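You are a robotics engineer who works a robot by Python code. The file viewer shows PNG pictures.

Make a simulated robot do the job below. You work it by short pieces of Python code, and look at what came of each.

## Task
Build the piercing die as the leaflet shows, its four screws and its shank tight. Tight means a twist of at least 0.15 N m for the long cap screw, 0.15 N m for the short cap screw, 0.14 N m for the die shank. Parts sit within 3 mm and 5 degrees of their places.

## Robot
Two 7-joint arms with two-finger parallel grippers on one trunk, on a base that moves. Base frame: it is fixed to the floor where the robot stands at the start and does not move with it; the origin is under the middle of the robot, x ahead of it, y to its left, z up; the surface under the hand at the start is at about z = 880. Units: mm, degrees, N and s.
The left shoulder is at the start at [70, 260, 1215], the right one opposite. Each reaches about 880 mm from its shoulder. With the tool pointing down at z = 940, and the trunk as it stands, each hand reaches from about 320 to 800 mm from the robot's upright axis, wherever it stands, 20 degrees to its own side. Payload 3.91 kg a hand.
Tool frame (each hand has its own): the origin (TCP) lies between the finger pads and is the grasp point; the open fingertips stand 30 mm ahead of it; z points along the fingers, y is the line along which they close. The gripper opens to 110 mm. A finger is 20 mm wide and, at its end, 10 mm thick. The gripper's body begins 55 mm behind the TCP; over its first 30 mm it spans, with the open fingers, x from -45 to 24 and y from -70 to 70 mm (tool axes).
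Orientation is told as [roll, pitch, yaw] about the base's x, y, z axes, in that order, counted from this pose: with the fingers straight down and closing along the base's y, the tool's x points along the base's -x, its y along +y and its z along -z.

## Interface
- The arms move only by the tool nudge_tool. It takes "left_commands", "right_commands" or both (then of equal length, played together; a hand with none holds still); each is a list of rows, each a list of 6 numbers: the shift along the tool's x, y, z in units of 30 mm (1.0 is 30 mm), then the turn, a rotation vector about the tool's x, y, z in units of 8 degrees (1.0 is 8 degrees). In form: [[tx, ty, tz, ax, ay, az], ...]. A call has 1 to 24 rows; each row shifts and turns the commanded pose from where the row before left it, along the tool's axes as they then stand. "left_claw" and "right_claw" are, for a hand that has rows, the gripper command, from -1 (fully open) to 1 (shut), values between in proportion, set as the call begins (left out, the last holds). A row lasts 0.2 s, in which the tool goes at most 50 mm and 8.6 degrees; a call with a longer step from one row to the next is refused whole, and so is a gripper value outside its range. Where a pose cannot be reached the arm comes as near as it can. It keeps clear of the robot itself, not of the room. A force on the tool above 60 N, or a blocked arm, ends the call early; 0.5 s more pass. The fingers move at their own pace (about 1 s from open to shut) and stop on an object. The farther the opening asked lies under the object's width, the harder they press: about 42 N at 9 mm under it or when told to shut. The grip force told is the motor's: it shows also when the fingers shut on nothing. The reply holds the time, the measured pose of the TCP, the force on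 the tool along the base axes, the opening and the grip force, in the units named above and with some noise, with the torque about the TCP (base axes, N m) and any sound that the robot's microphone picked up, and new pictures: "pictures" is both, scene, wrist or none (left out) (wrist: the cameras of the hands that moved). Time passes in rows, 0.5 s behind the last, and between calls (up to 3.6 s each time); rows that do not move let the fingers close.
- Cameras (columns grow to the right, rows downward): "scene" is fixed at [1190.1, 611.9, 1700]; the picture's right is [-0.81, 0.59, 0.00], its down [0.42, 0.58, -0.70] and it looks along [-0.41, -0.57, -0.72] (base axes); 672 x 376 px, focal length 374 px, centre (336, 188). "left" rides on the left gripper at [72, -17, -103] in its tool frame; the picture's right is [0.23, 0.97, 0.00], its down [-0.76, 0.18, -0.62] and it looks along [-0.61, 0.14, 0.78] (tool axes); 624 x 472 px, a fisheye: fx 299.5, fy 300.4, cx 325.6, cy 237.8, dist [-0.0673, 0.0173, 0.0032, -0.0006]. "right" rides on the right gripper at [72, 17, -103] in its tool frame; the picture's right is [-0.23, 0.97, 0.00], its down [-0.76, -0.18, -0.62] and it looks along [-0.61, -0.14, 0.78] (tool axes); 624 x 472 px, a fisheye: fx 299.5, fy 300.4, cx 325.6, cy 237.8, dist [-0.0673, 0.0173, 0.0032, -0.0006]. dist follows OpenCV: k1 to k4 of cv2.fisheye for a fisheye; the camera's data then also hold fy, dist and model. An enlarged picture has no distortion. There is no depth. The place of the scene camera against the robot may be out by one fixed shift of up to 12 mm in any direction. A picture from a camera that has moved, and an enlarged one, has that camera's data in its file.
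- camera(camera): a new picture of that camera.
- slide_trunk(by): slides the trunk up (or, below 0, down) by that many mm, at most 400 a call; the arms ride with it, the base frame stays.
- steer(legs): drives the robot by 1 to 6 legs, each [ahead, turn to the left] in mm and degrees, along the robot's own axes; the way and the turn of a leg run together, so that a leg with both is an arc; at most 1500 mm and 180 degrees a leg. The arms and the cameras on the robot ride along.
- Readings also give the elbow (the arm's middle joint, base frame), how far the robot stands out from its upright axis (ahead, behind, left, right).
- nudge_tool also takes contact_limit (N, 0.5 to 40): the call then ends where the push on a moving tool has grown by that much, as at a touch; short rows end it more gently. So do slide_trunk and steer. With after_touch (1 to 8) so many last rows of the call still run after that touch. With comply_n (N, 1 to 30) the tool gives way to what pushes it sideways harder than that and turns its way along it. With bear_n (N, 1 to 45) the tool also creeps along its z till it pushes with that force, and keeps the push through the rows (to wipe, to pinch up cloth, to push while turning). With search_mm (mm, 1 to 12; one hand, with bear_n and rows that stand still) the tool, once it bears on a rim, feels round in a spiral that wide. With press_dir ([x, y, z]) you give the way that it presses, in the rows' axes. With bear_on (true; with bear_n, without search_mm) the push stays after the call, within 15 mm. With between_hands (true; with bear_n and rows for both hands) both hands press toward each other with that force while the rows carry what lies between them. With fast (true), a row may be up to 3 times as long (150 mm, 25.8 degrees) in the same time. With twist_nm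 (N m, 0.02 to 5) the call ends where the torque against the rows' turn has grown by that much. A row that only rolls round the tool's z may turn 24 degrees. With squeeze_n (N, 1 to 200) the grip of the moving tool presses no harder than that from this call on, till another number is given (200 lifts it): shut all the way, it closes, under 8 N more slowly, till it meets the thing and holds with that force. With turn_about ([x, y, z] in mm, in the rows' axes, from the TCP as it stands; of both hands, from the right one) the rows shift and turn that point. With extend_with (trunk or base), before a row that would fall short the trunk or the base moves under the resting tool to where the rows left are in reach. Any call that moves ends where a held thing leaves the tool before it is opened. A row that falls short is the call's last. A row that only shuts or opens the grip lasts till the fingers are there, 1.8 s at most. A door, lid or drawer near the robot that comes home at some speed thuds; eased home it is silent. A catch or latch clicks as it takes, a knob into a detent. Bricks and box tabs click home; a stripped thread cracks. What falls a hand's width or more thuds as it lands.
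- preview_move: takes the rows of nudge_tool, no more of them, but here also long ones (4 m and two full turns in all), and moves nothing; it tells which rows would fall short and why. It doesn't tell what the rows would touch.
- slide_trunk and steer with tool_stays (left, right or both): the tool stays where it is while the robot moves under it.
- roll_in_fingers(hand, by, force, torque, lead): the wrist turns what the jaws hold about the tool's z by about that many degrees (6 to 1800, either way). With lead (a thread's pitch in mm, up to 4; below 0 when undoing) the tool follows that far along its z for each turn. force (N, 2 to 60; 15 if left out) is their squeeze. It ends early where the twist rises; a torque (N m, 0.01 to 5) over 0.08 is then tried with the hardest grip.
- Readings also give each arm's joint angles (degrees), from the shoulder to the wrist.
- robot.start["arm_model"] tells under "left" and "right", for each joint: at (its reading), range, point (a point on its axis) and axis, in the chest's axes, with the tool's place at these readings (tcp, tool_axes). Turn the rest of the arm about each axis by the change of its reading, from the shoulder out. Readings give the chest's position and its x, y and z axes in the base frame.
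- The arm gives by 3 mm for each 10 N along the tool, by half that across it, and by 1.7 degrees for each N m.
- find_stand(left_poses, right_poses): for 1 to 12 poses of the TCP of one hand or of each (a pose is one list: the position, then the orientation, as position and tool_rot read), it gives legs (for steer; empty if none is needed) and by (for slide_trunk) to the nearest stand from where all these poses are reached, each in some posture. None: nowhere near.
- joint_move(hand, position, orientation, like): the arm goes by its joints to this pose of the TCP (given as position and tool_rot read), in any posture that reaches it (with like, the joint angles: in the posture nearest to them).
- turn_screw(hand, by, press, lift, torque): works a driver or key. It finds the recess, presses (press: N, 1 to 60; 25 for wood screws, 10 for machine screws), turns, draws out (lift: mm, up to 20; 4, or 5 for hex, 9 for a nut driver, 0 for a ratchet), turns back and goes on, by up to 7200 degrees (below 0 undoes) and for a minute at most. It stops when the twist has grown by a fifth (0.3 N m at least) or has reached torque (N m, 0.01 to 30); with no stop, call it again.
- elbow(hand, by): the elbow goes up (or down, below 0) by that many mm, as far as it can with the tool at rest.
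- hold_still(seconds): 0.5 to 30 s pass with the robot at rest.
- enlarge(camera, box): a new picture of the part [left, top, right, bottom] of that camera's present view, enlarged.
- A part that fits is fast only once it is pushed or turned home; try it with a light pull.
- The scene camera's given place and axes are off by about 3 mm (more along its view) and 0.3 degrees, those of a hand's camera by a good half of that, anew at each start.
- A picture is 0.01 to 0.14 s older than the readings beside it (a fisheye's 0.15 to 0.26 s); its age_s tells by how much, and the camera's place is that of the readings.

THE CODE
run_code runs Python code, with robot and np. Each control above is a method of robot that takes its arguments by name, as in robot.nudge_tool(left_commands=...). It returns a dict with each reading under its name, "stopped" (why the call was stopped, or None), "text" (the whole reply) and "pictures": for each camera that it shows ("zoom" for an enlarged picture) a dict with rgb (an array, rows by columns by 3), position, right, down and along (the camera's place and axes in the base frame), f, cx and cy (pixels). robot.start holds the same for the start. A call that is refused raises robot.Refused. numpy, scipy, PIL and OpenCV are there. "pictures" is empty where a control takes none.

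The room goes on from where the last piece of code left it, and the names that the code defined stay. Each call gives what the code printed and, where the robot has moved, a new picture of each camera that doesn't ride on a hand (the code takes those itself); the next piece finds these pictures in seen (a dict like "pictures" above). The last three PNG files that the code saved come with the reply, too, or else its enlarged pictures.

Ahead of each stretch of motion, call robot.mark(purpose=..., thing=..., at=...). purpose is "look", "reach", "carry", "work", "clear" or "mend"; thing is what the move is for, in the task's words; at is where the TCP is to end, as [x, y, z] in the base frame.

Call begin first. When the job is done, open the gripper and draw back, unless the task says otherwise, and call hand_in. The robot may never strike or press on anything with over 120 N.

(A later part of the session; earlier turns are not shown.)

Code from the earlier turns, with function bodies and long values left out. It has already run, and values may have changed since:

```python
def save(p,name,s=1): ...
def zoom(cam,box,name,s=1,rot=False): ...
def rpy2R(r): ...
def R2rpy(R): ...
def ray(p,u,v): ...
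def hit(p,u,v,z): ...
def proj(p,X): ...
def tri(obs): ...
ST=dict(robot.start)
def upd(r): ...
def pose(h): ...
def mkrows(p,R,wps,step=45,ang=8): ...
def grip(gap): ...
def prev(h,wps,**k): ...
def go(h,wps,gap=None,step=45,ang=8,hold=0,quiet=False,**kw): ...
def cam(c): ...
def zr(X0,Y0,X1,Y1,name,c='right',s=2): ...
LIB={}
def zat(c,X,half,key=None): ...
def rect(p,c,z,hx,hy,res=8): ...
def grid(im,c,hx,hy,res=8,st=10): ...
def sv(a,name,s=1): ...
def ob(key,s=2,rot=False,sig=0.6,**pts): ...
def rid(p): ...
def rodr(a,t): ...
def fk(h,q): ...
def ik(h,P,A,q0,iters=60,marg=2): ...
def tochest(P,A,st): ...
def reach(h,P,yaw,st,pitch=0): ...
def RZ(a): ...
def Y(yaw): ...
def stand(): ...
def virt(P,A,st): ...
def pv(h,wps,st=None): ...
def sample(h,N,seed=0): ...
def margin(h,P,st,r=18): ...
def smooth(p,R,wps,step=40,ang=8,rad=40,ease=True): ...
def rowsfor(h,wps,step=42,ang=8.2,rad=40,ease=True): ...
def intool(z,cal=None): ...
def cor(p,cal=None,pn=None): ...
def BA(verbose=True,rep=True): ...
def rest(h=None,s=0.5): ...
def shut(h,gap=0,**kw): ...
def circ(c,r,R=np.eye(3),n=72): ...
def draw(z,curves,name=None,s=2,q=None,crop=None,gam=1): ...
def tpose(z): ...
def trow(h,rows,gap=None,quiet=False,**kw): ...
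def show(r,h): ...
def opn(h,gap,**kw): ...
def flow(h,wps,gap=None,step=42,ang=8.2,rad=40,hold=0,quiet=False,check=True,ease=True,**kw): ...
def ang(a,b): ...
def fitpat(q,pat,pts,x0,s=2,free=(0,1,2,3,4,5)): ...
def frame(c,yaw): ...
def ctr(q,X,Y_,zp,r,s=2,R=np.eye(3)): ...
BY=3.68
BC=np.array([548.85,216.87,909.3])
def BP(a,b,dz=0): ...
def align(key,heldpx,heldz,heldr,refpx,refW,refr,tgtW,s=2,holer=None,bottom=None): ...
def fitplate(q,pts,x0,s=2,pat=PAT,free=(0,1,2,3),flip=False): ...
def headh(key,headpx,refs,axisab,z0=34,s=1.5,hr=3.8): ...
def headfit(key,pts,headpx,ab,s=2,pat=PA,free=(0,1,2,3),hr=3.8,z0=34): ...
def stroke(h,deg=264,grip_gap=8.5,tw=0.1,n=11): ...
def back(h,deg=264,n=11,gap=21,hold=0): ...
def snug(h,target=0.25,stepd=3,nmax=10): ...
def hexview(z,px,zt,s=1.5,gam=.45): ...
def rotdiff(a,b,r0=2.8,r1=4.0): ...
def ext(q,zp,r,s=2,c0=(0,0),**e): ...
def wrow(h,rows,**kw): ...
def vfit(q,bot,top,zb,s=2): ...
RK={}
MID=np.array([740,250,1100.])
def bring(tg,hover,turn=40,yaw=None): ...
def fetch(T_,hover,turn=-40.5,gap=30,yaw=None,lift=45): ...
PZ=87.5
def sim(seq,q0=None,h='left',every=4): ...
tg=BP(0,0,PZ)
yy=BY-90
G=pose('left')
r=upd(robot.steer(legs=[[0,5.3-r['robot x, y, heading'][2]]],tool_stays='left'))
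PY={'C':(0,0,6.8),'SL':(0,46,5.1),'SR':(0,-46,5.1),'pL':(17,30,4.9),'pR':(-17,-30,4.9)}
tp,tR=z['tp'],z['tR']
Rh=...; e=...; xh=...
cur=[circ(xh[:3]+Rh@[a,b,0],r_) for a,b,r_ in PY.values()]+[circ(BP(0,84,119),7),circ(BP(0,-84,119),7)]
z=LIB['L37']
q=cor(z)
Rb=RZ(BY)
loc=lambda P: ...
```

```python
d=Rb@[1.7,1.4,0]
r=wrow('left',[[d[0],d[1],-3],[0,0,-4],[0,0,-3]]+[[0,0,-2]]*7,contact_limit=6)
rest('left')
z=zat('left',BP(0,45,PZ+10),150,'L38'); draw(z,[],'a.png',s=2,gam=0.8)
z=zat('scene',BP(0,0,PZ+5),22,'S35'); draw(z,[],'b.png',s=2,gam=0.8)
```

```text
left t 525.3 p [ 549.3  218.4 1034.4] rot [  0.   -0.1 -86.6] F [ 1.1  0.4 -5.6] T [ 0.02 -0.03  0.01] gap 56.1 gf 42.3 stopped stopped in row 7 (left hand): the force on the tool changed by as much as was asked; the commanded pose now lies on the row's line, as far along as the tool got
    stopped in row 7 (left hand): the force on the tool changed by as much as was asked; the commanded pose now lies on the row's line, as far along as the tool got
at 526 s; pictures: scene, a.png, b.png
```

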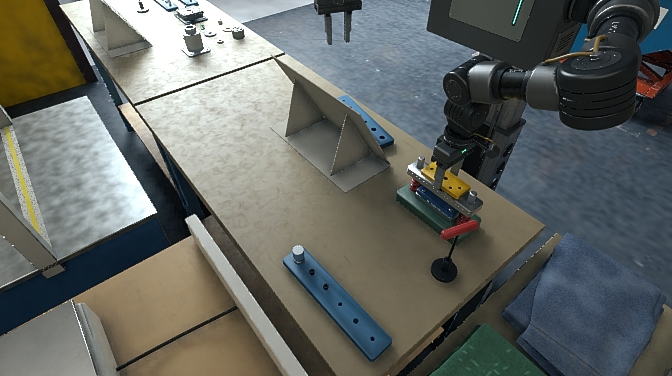

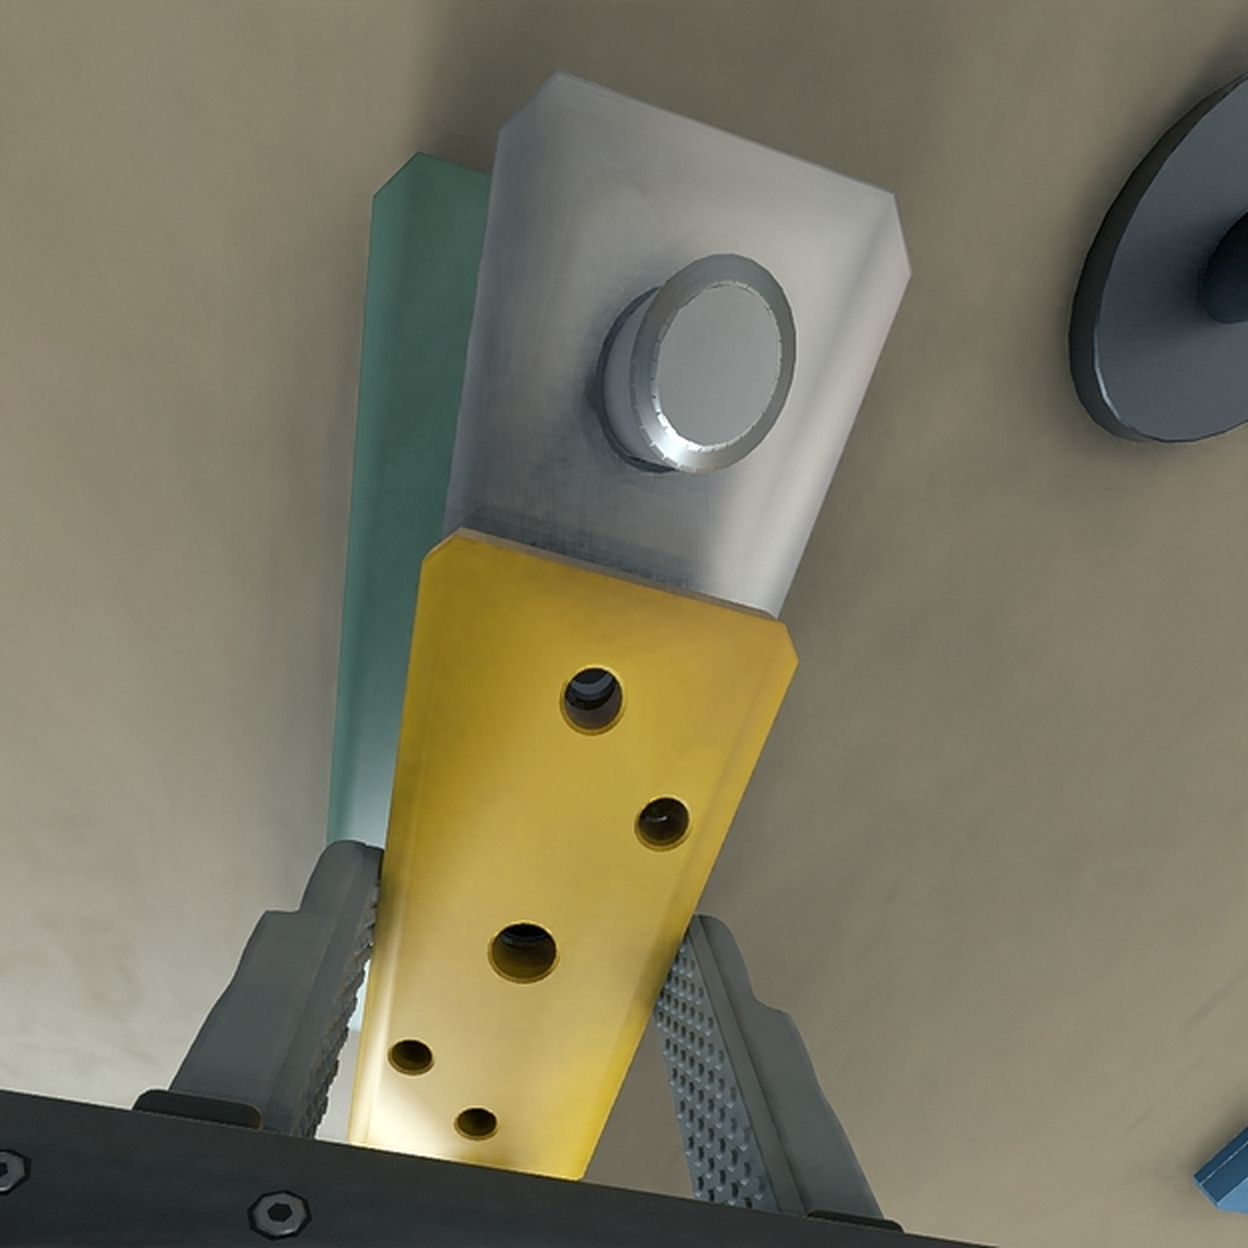

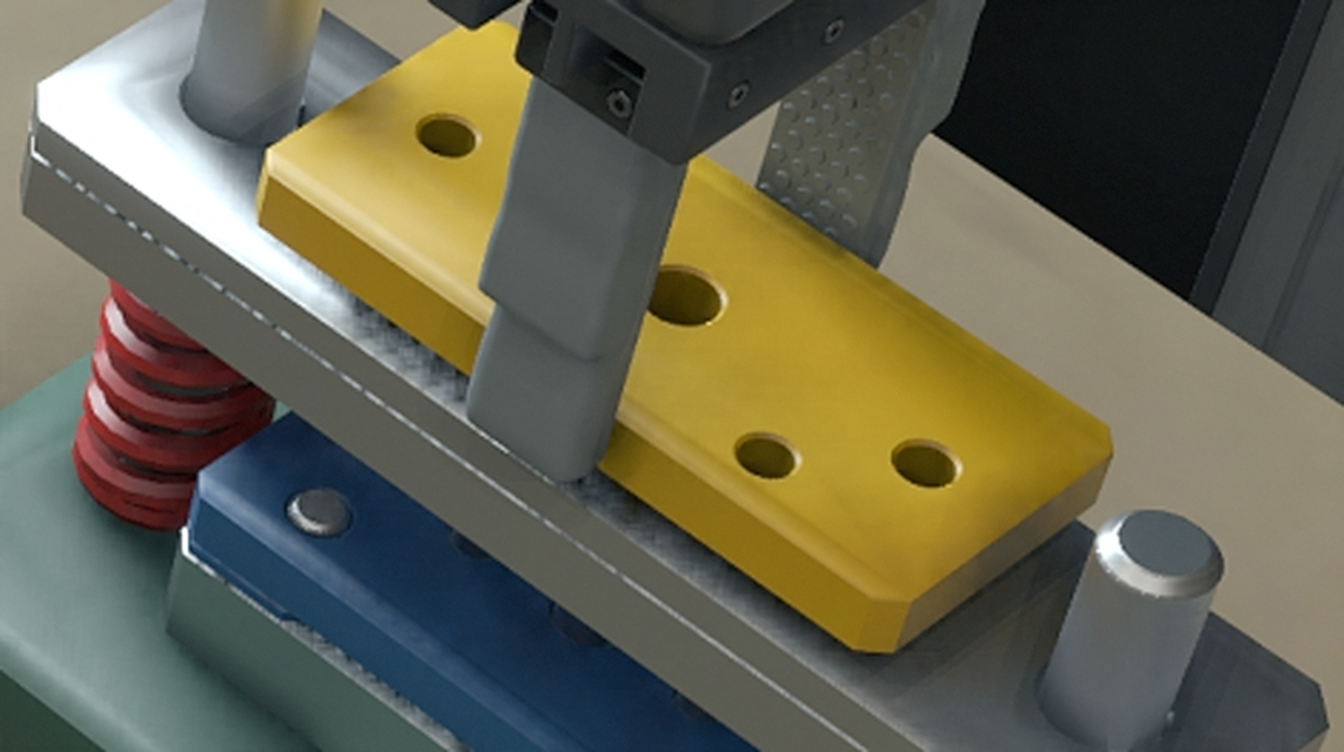

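```python
z=LIB['L38'];q=cor(z);tp,tR=z['tp'],z['tR']
xh,Rh,e=fitplate(q,dict(C=(523.5,952),SL=(593,700),SR=(476,1123),pL=(663,823),pR=(411,1056.5)),[*(tp-[0,0,22]),BY],pat=PY,free=(0,1,2,3,4,5))
print(xh,e,tR.T@(xh[:3]-tp), loc(xh[:3]))
xh,Rh,e=fitplate(q,dict(C=(523.5,952),SL=(593,700),SR=(476,1123),pL=(663,823),pR=(411,1056.5)),[*(tp-[0,0,22]),BY],pat=PY)
print(xh,e,tR.T@(xh[:3]-tp), loc(xh[:3]))
for zt in (1028.3,1030.3): print('post',zt,loc(ctr(q,717.5,365,zt,6.5)),loc(ctr(q,713,363.5,zt-2,9)))
for uv in [(500,131),(559,72),(893,194),(912,272),(443,535),(779,614)]: print(uv,loc(hit(q,uv[0]/2,uv[1]/2,997)))
print(ST['left_mean force'],ST['left_wrist_torque'],tp)
z=zat('left',xh[:3]+Rh@[9,37,-4],38,'L39'); draw(z,[circ(xh[:3]+Rh@[17,30,-10],4.2),circ(xh[:3]+Rh@[17,30,-7.7],2.3),circ(xh[:3]+Rh@[0,46,-16],4.8)],'a.png',s=2,gam=0.5)
```

```text
[ 549.02  216.9  1012.85    3.25   -0.2     0.29] 0.15979341673812542 [-1.39 -0.16 21.75] [  0.18   0.02 103.55]
[ 548.98  217.   1013.07    3.31    0.      0.  ] 0.31255526603411 [-1.29 -0.2  21.53] [  0.14   0.13 103.77]
post 1028.3 [  1.84  84.67 119.  ] [  1.74  84.57 117.  ]
post 1030.3 [  1.49  84.49 121.  ] [  1.4   84.39 119.  ]
(500, 131) [-25.91 101.71  87.7 ]
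(559, 72) [-20.18 107.61  87.7 ]
(893, 194) [ 22.41 107.37  87.7 ]
(912, 272) [ 28.32 101.69  87.7 ]
(443, 535) [-26.1   60.23  87.7 ]
(779, 614) [28.22 61.6  87.7 ]
[0.49, 0.01, -5.88] [0.06, -0.03, -0.01] [ 549.1  218.3 1034.6]
at 526 s; pictures: a.png
```

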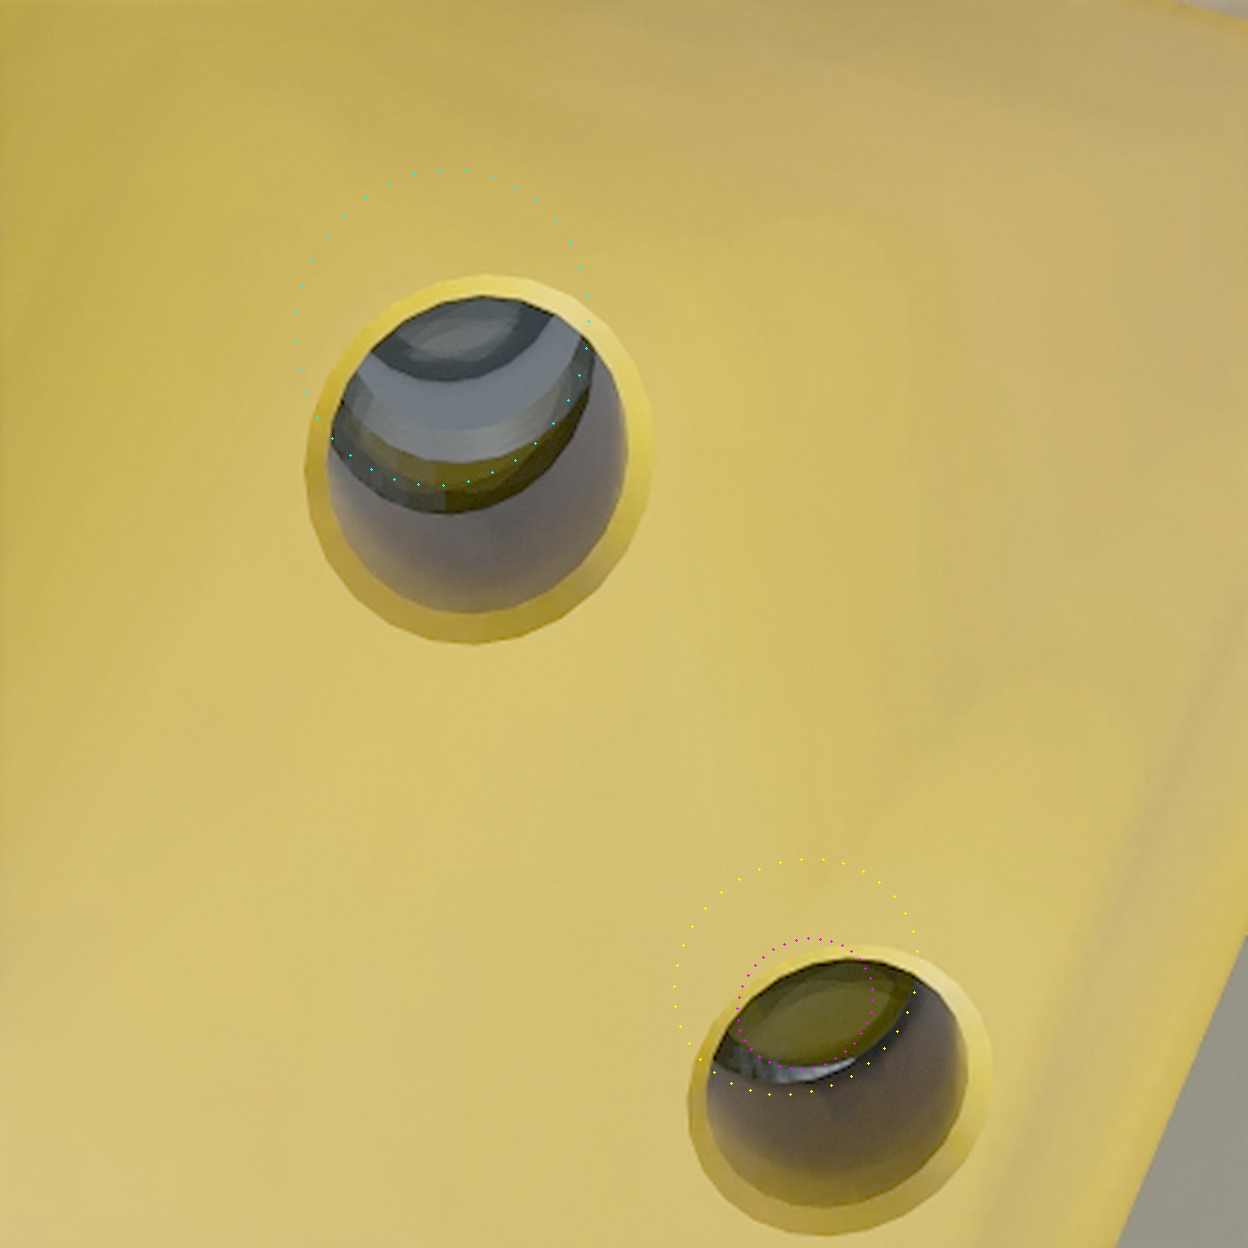

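```python
d=Rb@[0.6,0.1,0]
r=wrow('left',[[d[0],d[1],-0.5]]+[[0,0,-1.3]]*7,contact_limit=12)
r=rest('left'); print(ST['left_position'],ST['left_mean force'],ST['left_wrist_torque'])
z=zat('scene',BP(0,0,PZ+5),22,'S36'); draw(z,[],'b.png',s=2,gam=0.8)
```

```text
left t 527.7 p [ 549.1  217.9 1028.6] rot [  0.1   0.  -86.6] F [0.4 1.2 4.4] T [ 0.14 -0.07 -0.04] gap 56.1 gf 42.0 stopped None
[549.0, 217.9, 1028.6] [1.22, 0.86, 2.92] [-0.08, -0.04, -0.08]
at 528 s; pictures: scene, b.png
```

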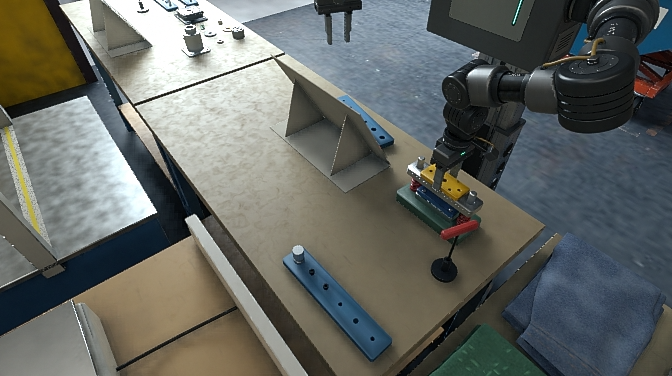

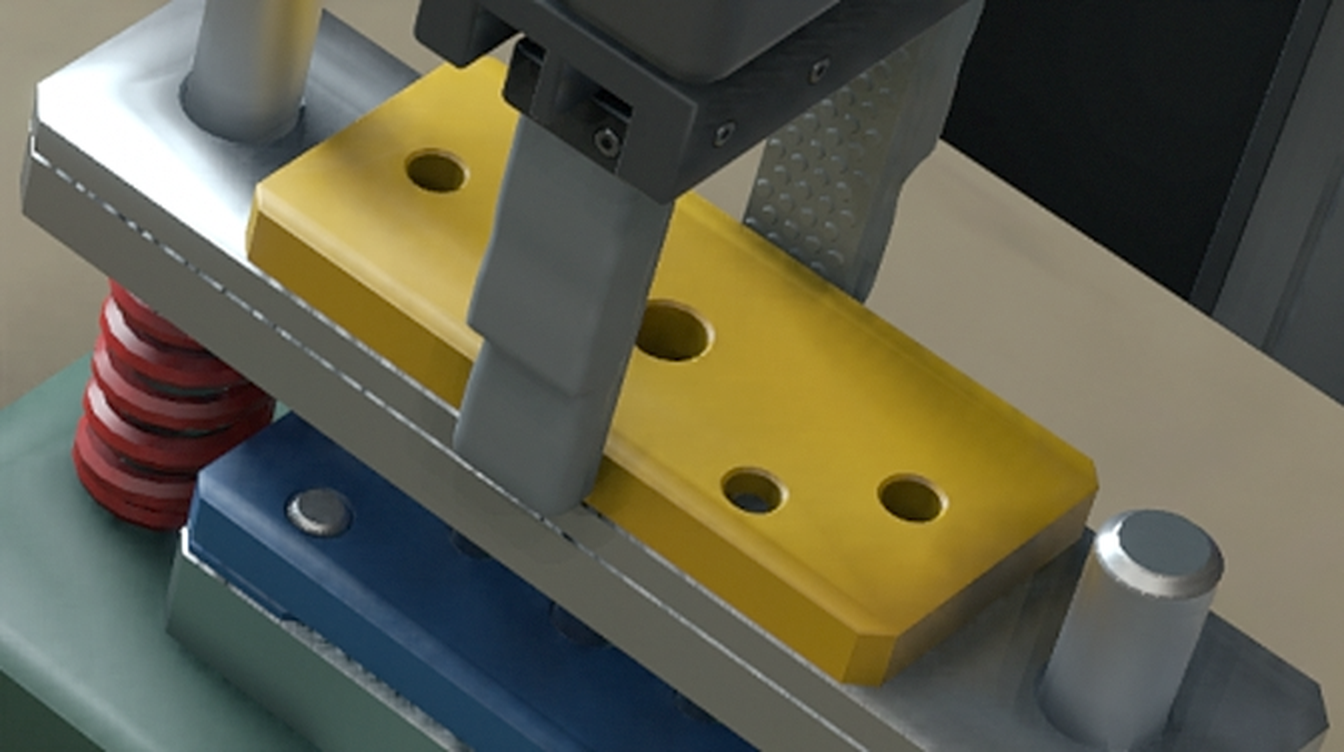

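```python
z=zat('scene',np.array([951,188,915.]),26,'S37')
draw(z,[circ(RK['ss1'],6.5),circ(RK['ss2'],6.5),circ(RK['sh'],13)],'a.png',s=2,gam=0.7)
for n in ('ss2','ss1','sh'):
    for hd in (-30,-35,-40):
        st=(171,29,hd,192); P=RK[n]+[0,0,22 if n!='sh' else 10]
        print(n,hd,margin('left',P,st),pv('left',[(P+[0,0,100],Y(-150)),(P,Y(-150))],st)[:100])
```

```text
ss2 -30 27 every row is in reach
ss2 -35 31 every row is in reach
ss2 -40 32 every row is in reach
ss1 -30 27 every row is in reach
ss1 -35 27 every row is in reach
ss1 -40 31 every row is in reach
sh -30 24 every row is in reach
sh -35 28 every row is in reach
sh -40 27 every row is in reach
at 528 s; pictures: scene, a.png
```

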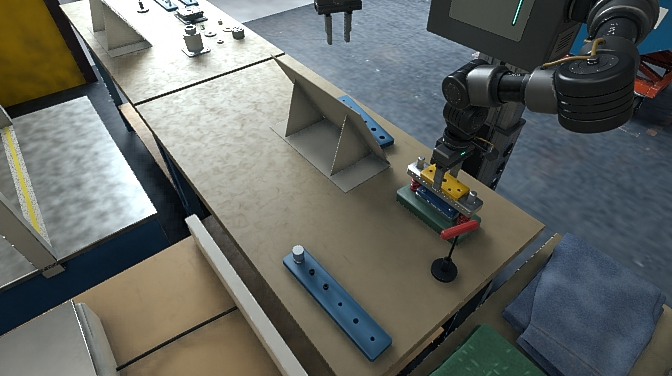

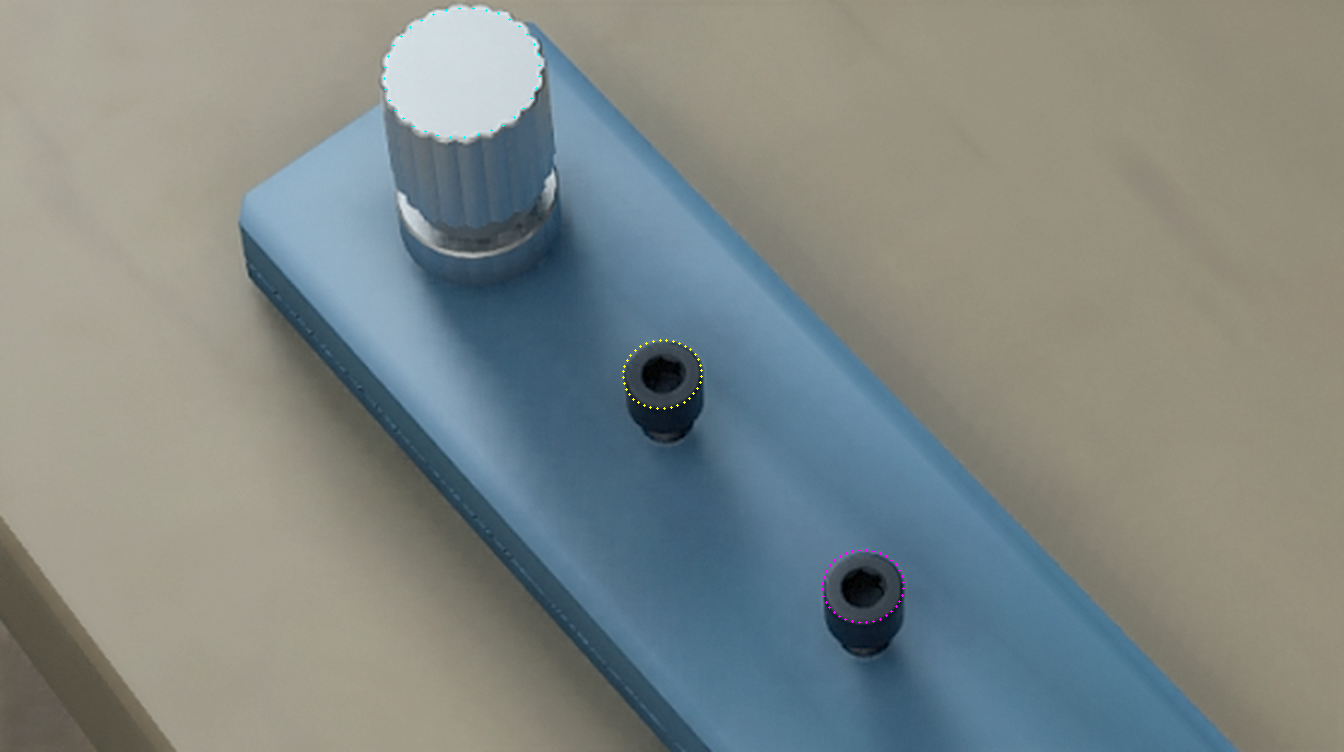

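```python
p,R=pose('left'); ys=-62
robot.mark(purpose='clear',thing='backing plate',at=[float(p[0]),float(p[1]),float(p[2]+45)])
opn('left',72)
S2=np.array([947.0,239.2,911.0]); T=S2+[0,0,23.3]
robot.mark(purpose='reach',thing='short cap screw',at=[float(v) for v in T])
flow('left',[(p+[0,0,55],R,25),(MID,Y(-72))],quiet=True)
r=upd(robot.steer(legs=[[0,-36]],tool_stays='left')); print(r['robot x, y, heading'],r['stopped'])
flow('left',[(T+[-15,0,90],Y(ys),50),(T+[0,0,26],Y(ys))],gap=30,hold=2)
z=zat('left',S2,70,'L40'); draw(z,[circ(S2,6.5),circ(S2-[0,0,16],4.8)],'a.png',s=2,gam=0.7)
z2=zat('scene',BP(0,0,PZ+5),24,'S38'); draw(z2,[],'b.png',s=2,gam=0.8)
```

```text
[170.3, 25.9, -30.8] None
left t 539.7 p [946.6 239.2 959.4] rot [ -0.1  -0.3 -61.8] F [ 0.12  0.27 -0.24] T [ 0.   -0.01  0.02] gap 30.5 gf 0.0 stopped None
    from [ 740.9  248.2 1097.8] [ -0.1  -0.1 -72. ] err [-0.4  0.  -0.9] q [  79.   43. -123.   42.  -54.   23.   68.] chest z 1404.7
at 540 s; pictures: scene, a.png, b.png
```

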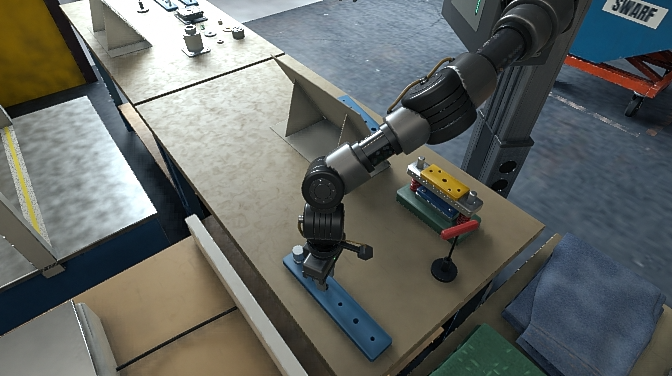

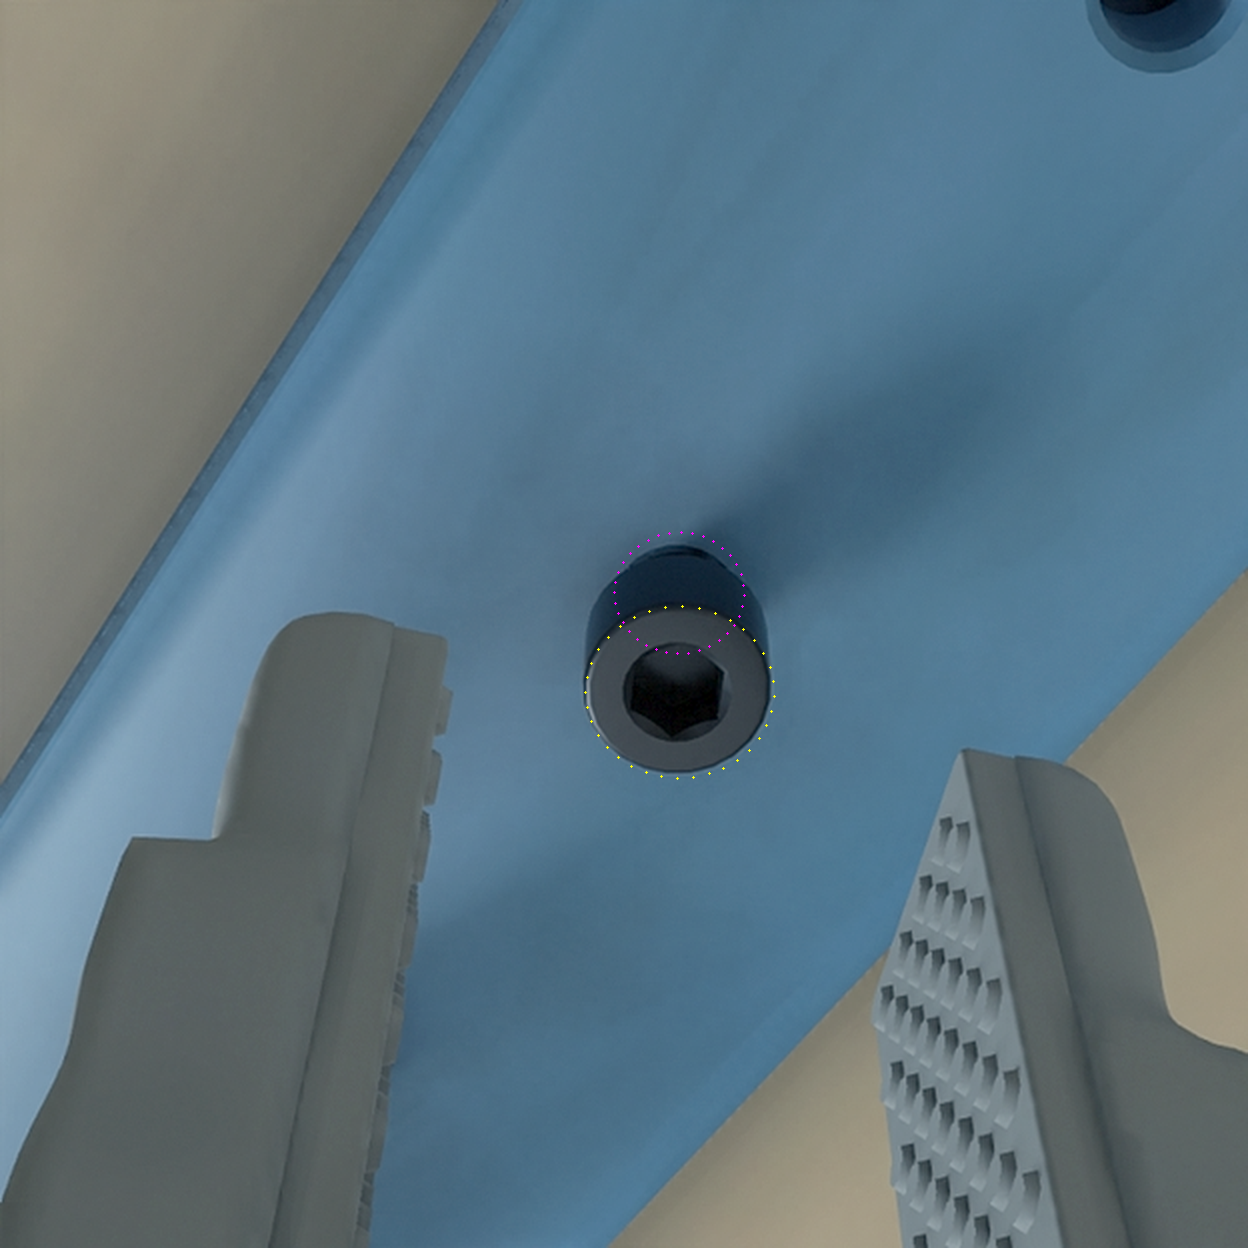

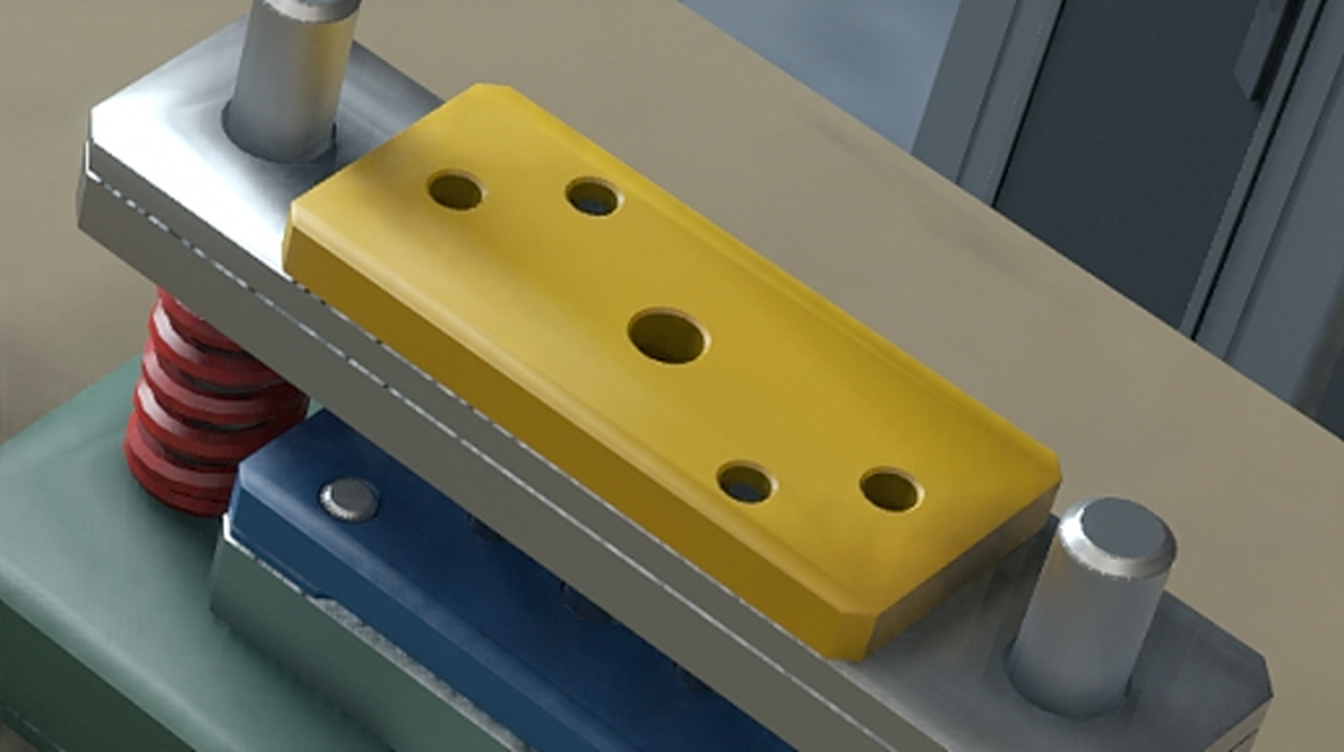

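```python
q=cor(z)
try: print(tri([(q,678/2,691/2),(cor(LIB['S37']),863.5/2,588/2)]))
except Exception as ex: print(ex)
c=ctr(q,678,691,911,3.75); print(c)
```

```text
(array([946.6 , 239.65, 911.09]), [0.28, 0.28])
[946.75 239.28 911.  ]
at 540 s; pictures: none, as the robot has not moved
```

```python
T=np.r_[c[:2],934.3]
flow('left',[(T,Y(ys))],hold=1)
r=shut('left')
z=zat('left',c,60,'L41'); qi=intool(z)
draw(z,[circ([0,0,23.3],3.75),circ([0,0,23.3],6.5)],'a.png',s=2,q=qi,gam=0.7)
```

```text
left t 541.2 p [946.6 240.1 934.7] rot [  0.1   0.2 -62.1] F [-0.3  0.3  0.5] T [-0.03 -0.02  0.  ] gap 30.5 gf 0.0 stopped None
    from [946.6 239.2 959.4] [ -0.1  -0.3 -61.8] err [-0.15  0.82  0.4 ] q [  75.   39. -124.   35.  -52.   26.   67.] chest z 1404.7
left t 541.9 p [946.8 240.1 934.5] rot [  0.1   0.2 -62.1] F [-0.12 -0.11  0.24] T [-0.01  0.   -0.02] gap 11.4 gf 41.6 stopped None
at 542 s; pictures: scene, a.png
```

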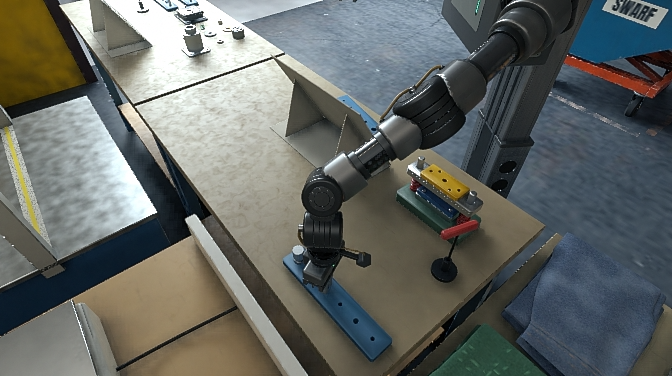

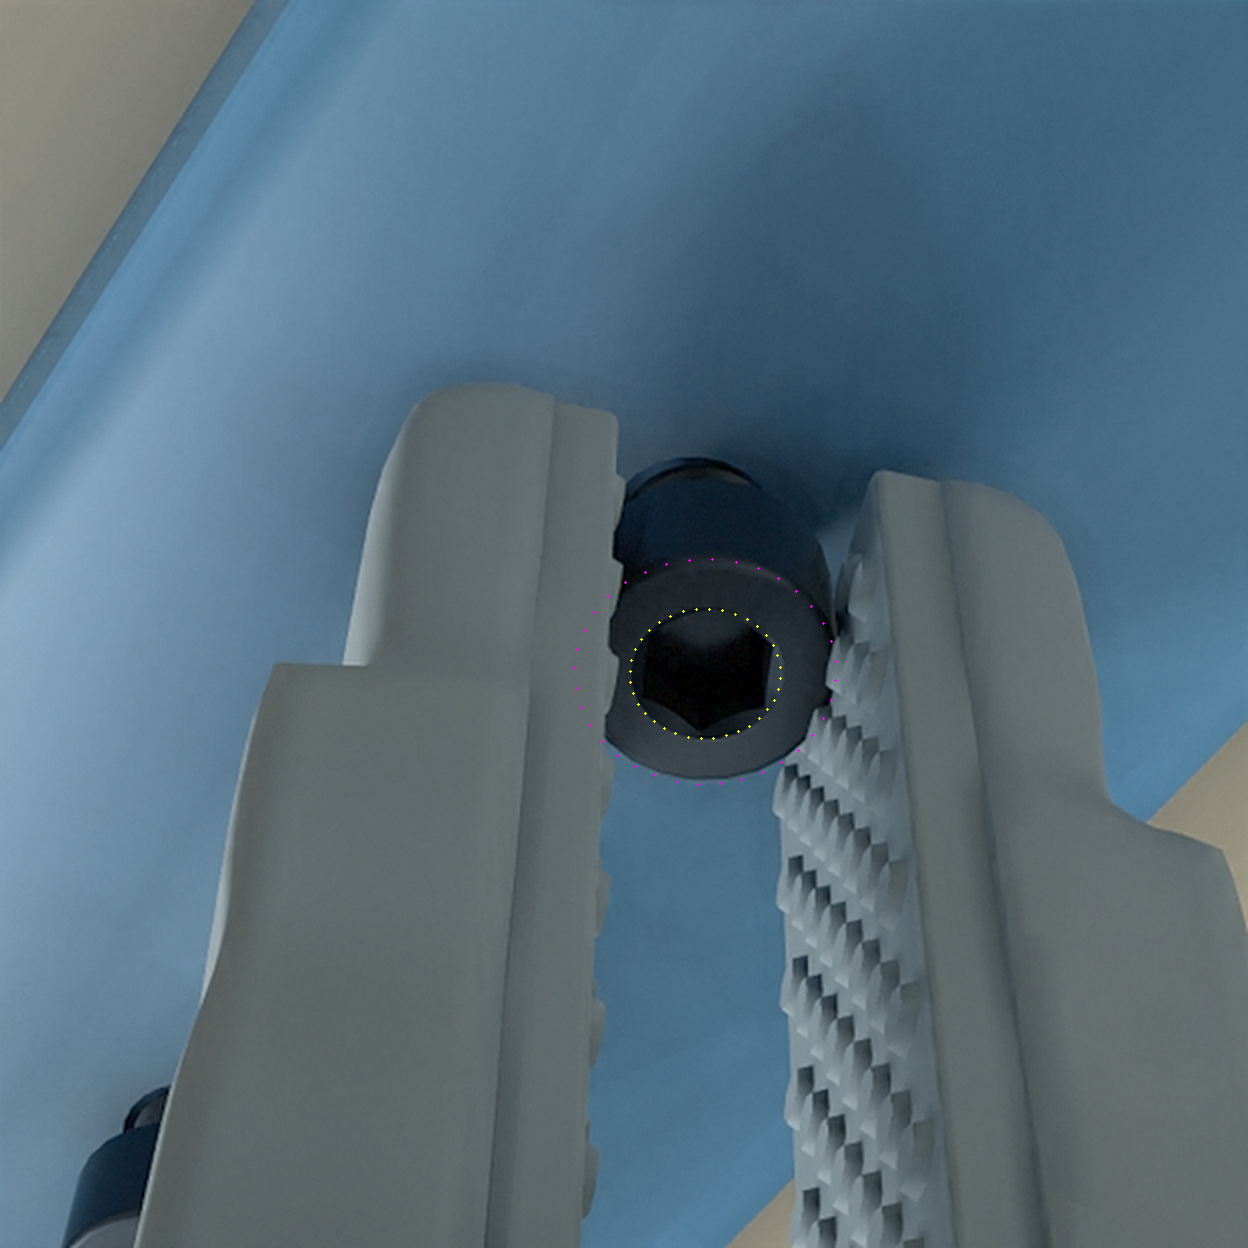

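```python
tg=BP(0.8,46.3,97.7)
robot.mark(purpose='carry',thing='short cap screw',at=[float(tg[0]),float(tg[1]),1045.])
bring(tg,62,turn=36,yaw=ys)
z=zat('left',tg+[0,-8,10],90,'L42'); draw(z,[circ(tg,5.1)],'a.png',s=2,gam=0.7)
z2=zat('scene',tg+[0,0,15],16,'S39'); draw(z2,[],'b.png',s=2,gam=0.7)
```

```text
[167.9, 25.5, 5.2] None
left t 552.9 p [ 544.8  266.  1066.1] rot [ -0.2   0.  -62.2] F [ 0.11 -0.2  -0.03] T [-0.02 -0.02  0.01] gap 11.4 gf 41.9 stopped None
    from [ 744.7  246.6 1100.4] [ -0.2   0.  -62.2] err [-1.88  2.87 -2.9 ] q [  94.   29. -113.  127.  -71.  -10.  118.] chest z 1403.1
at 553 s; pictures: scene, a.png, b.png
```

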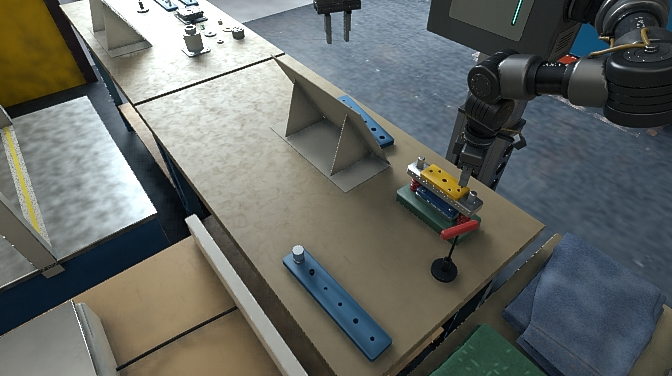

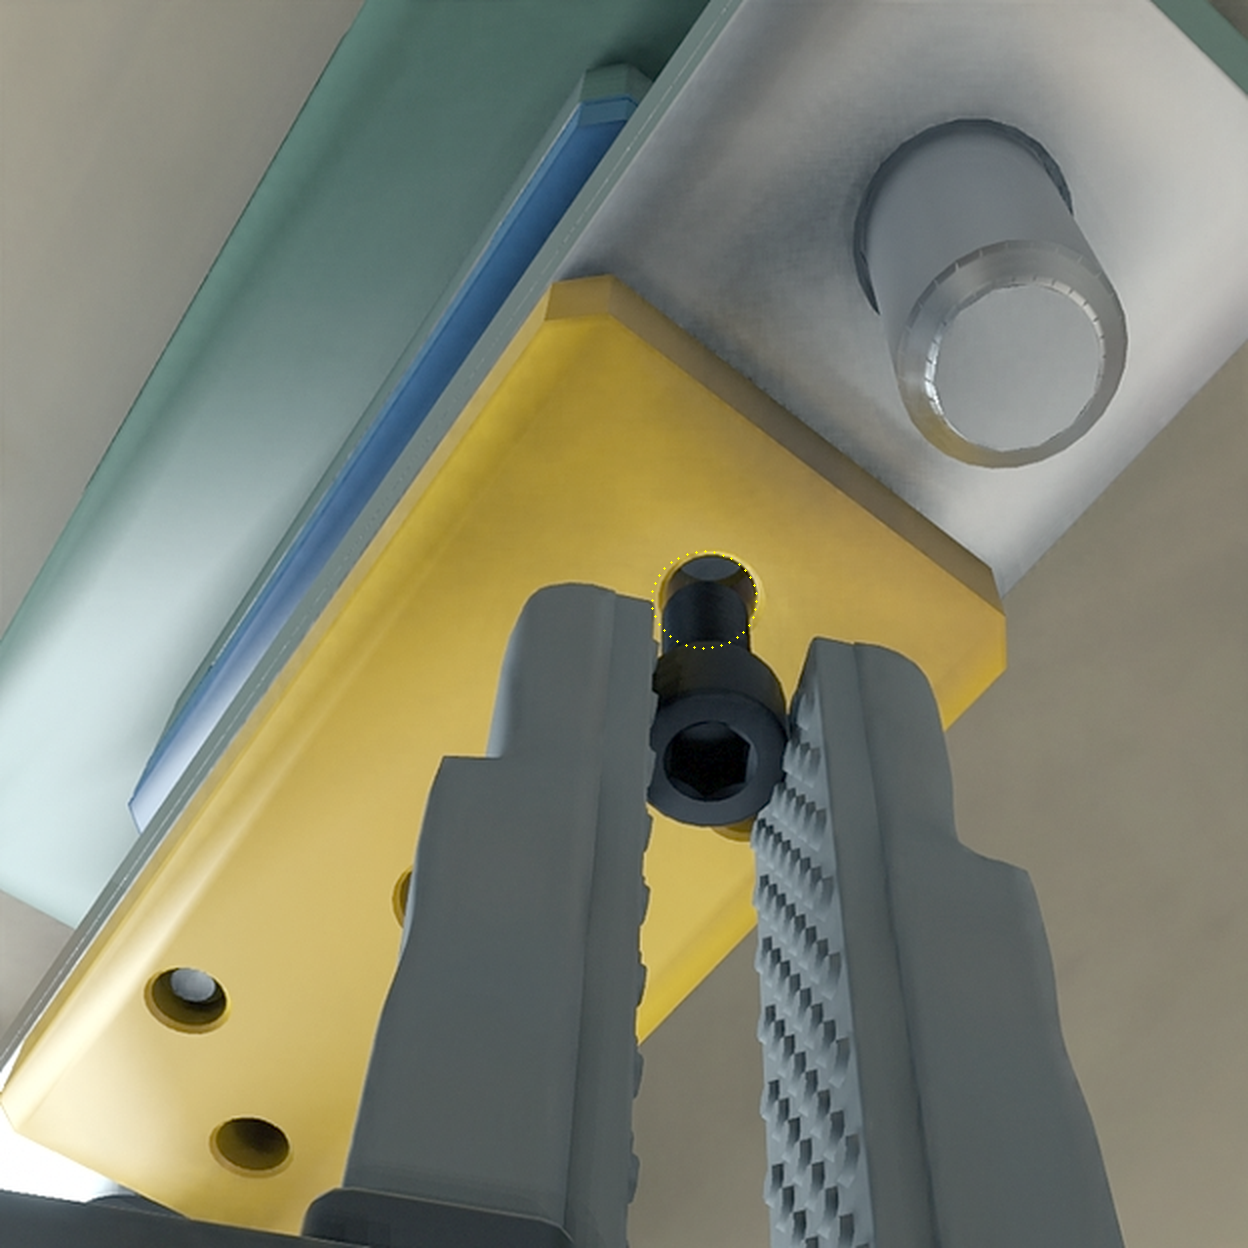

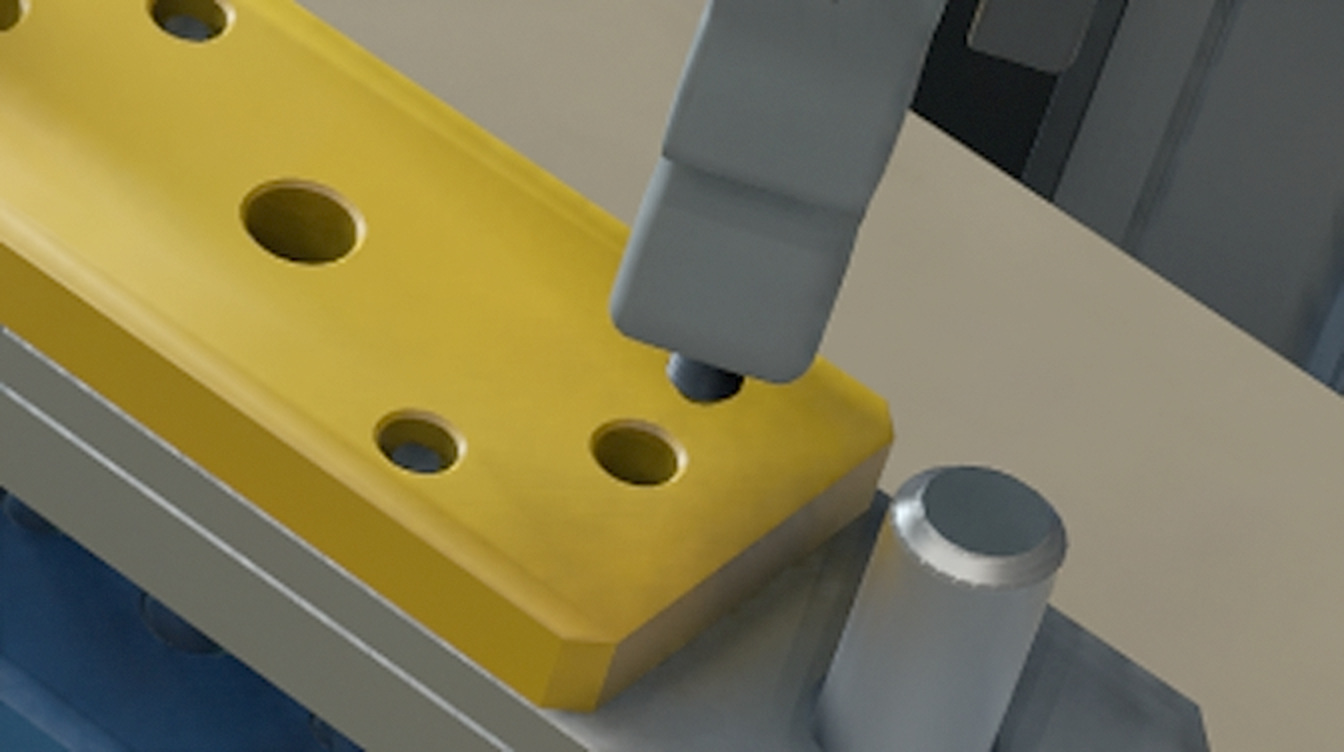

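```python
z=LIB['L42'];q=cor(z);qi=intool(z);tp,tR=z['tp'],z['tR']
PYf=dict(PY); PYf.update(c1=(-24,62,0.01),c2=(-28,58,0.01),c3=(24,62,0.01),c4=(28,58,0.01))
xp,Rp,e=fitplate(q,dict(SL=(709.5,599),SR=(250.5,1147),pR=(187,1000),c1=(608,315),c2=(546,321),c3=(1005,615),c4=(1005,668)),[*BP(0,0,97.7),BY],pat=PYf)
print(xp,e)
hole=tR.T@(xp[:3]+Rp@[0,46,0]-tp); hole2=ext(qi,hole[2],5.1,l=657,r_=762,t=550)
head=ctr(qi,711,760,23.3,3.75)
print(hole,hole2,head)
for L in (45,47.3,49,51.3): print(L,ext(qi,L-0.6,4,t=580,m=706))
```

```text
[ 549.74  217.76 1007.04    3.36    0.      0.  ] 2.9293081843351274
[-3.1   1.11 59.05] [-3.1   0.95 59.05] [ 0.27  0.12 23.3 ]
45 [ 1.73 -0.58 44.4 ]
47.3 [ 0.66 -0.32 46.7 ]
49 [-0.14 -0.13 48.4 ]
51.3 [-1.21  0.13 50.7 ]
at 553 s; pictures: none, as the robot has not moved
```

```python
r=trow('left',[[-3.45,1.0,3],[0,0,4],[0,0,3]]+[[0,0,2]]*5+[[0,0,1.2]]*5,contact_limit=7)
rest('left'); print(ST['left_position'],ST['left_mean force'],ST['left_joint angles'])
z=zat('left',tg+[0,-8,5],90,'L43'); draw(z,[],'a.png',s=2,gam=0.7)
```

```text
left t 555.8 p [ 547.9  260.9 1043.5] rot [ -0.2   0.  -62.2] F [ 0.6 -0.4  0. ] T [ 0.02  0.   -0.01] gap 11.5 gf 41.8 stopped None
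[547.9, 260.9, 1043.6] [-0.28, 0.23, -0.16] [90.5, 28.3, -113.8, 124.5, -69.9, -12.5, 116.5]
at 556 s; pictures: scene, a.png
```

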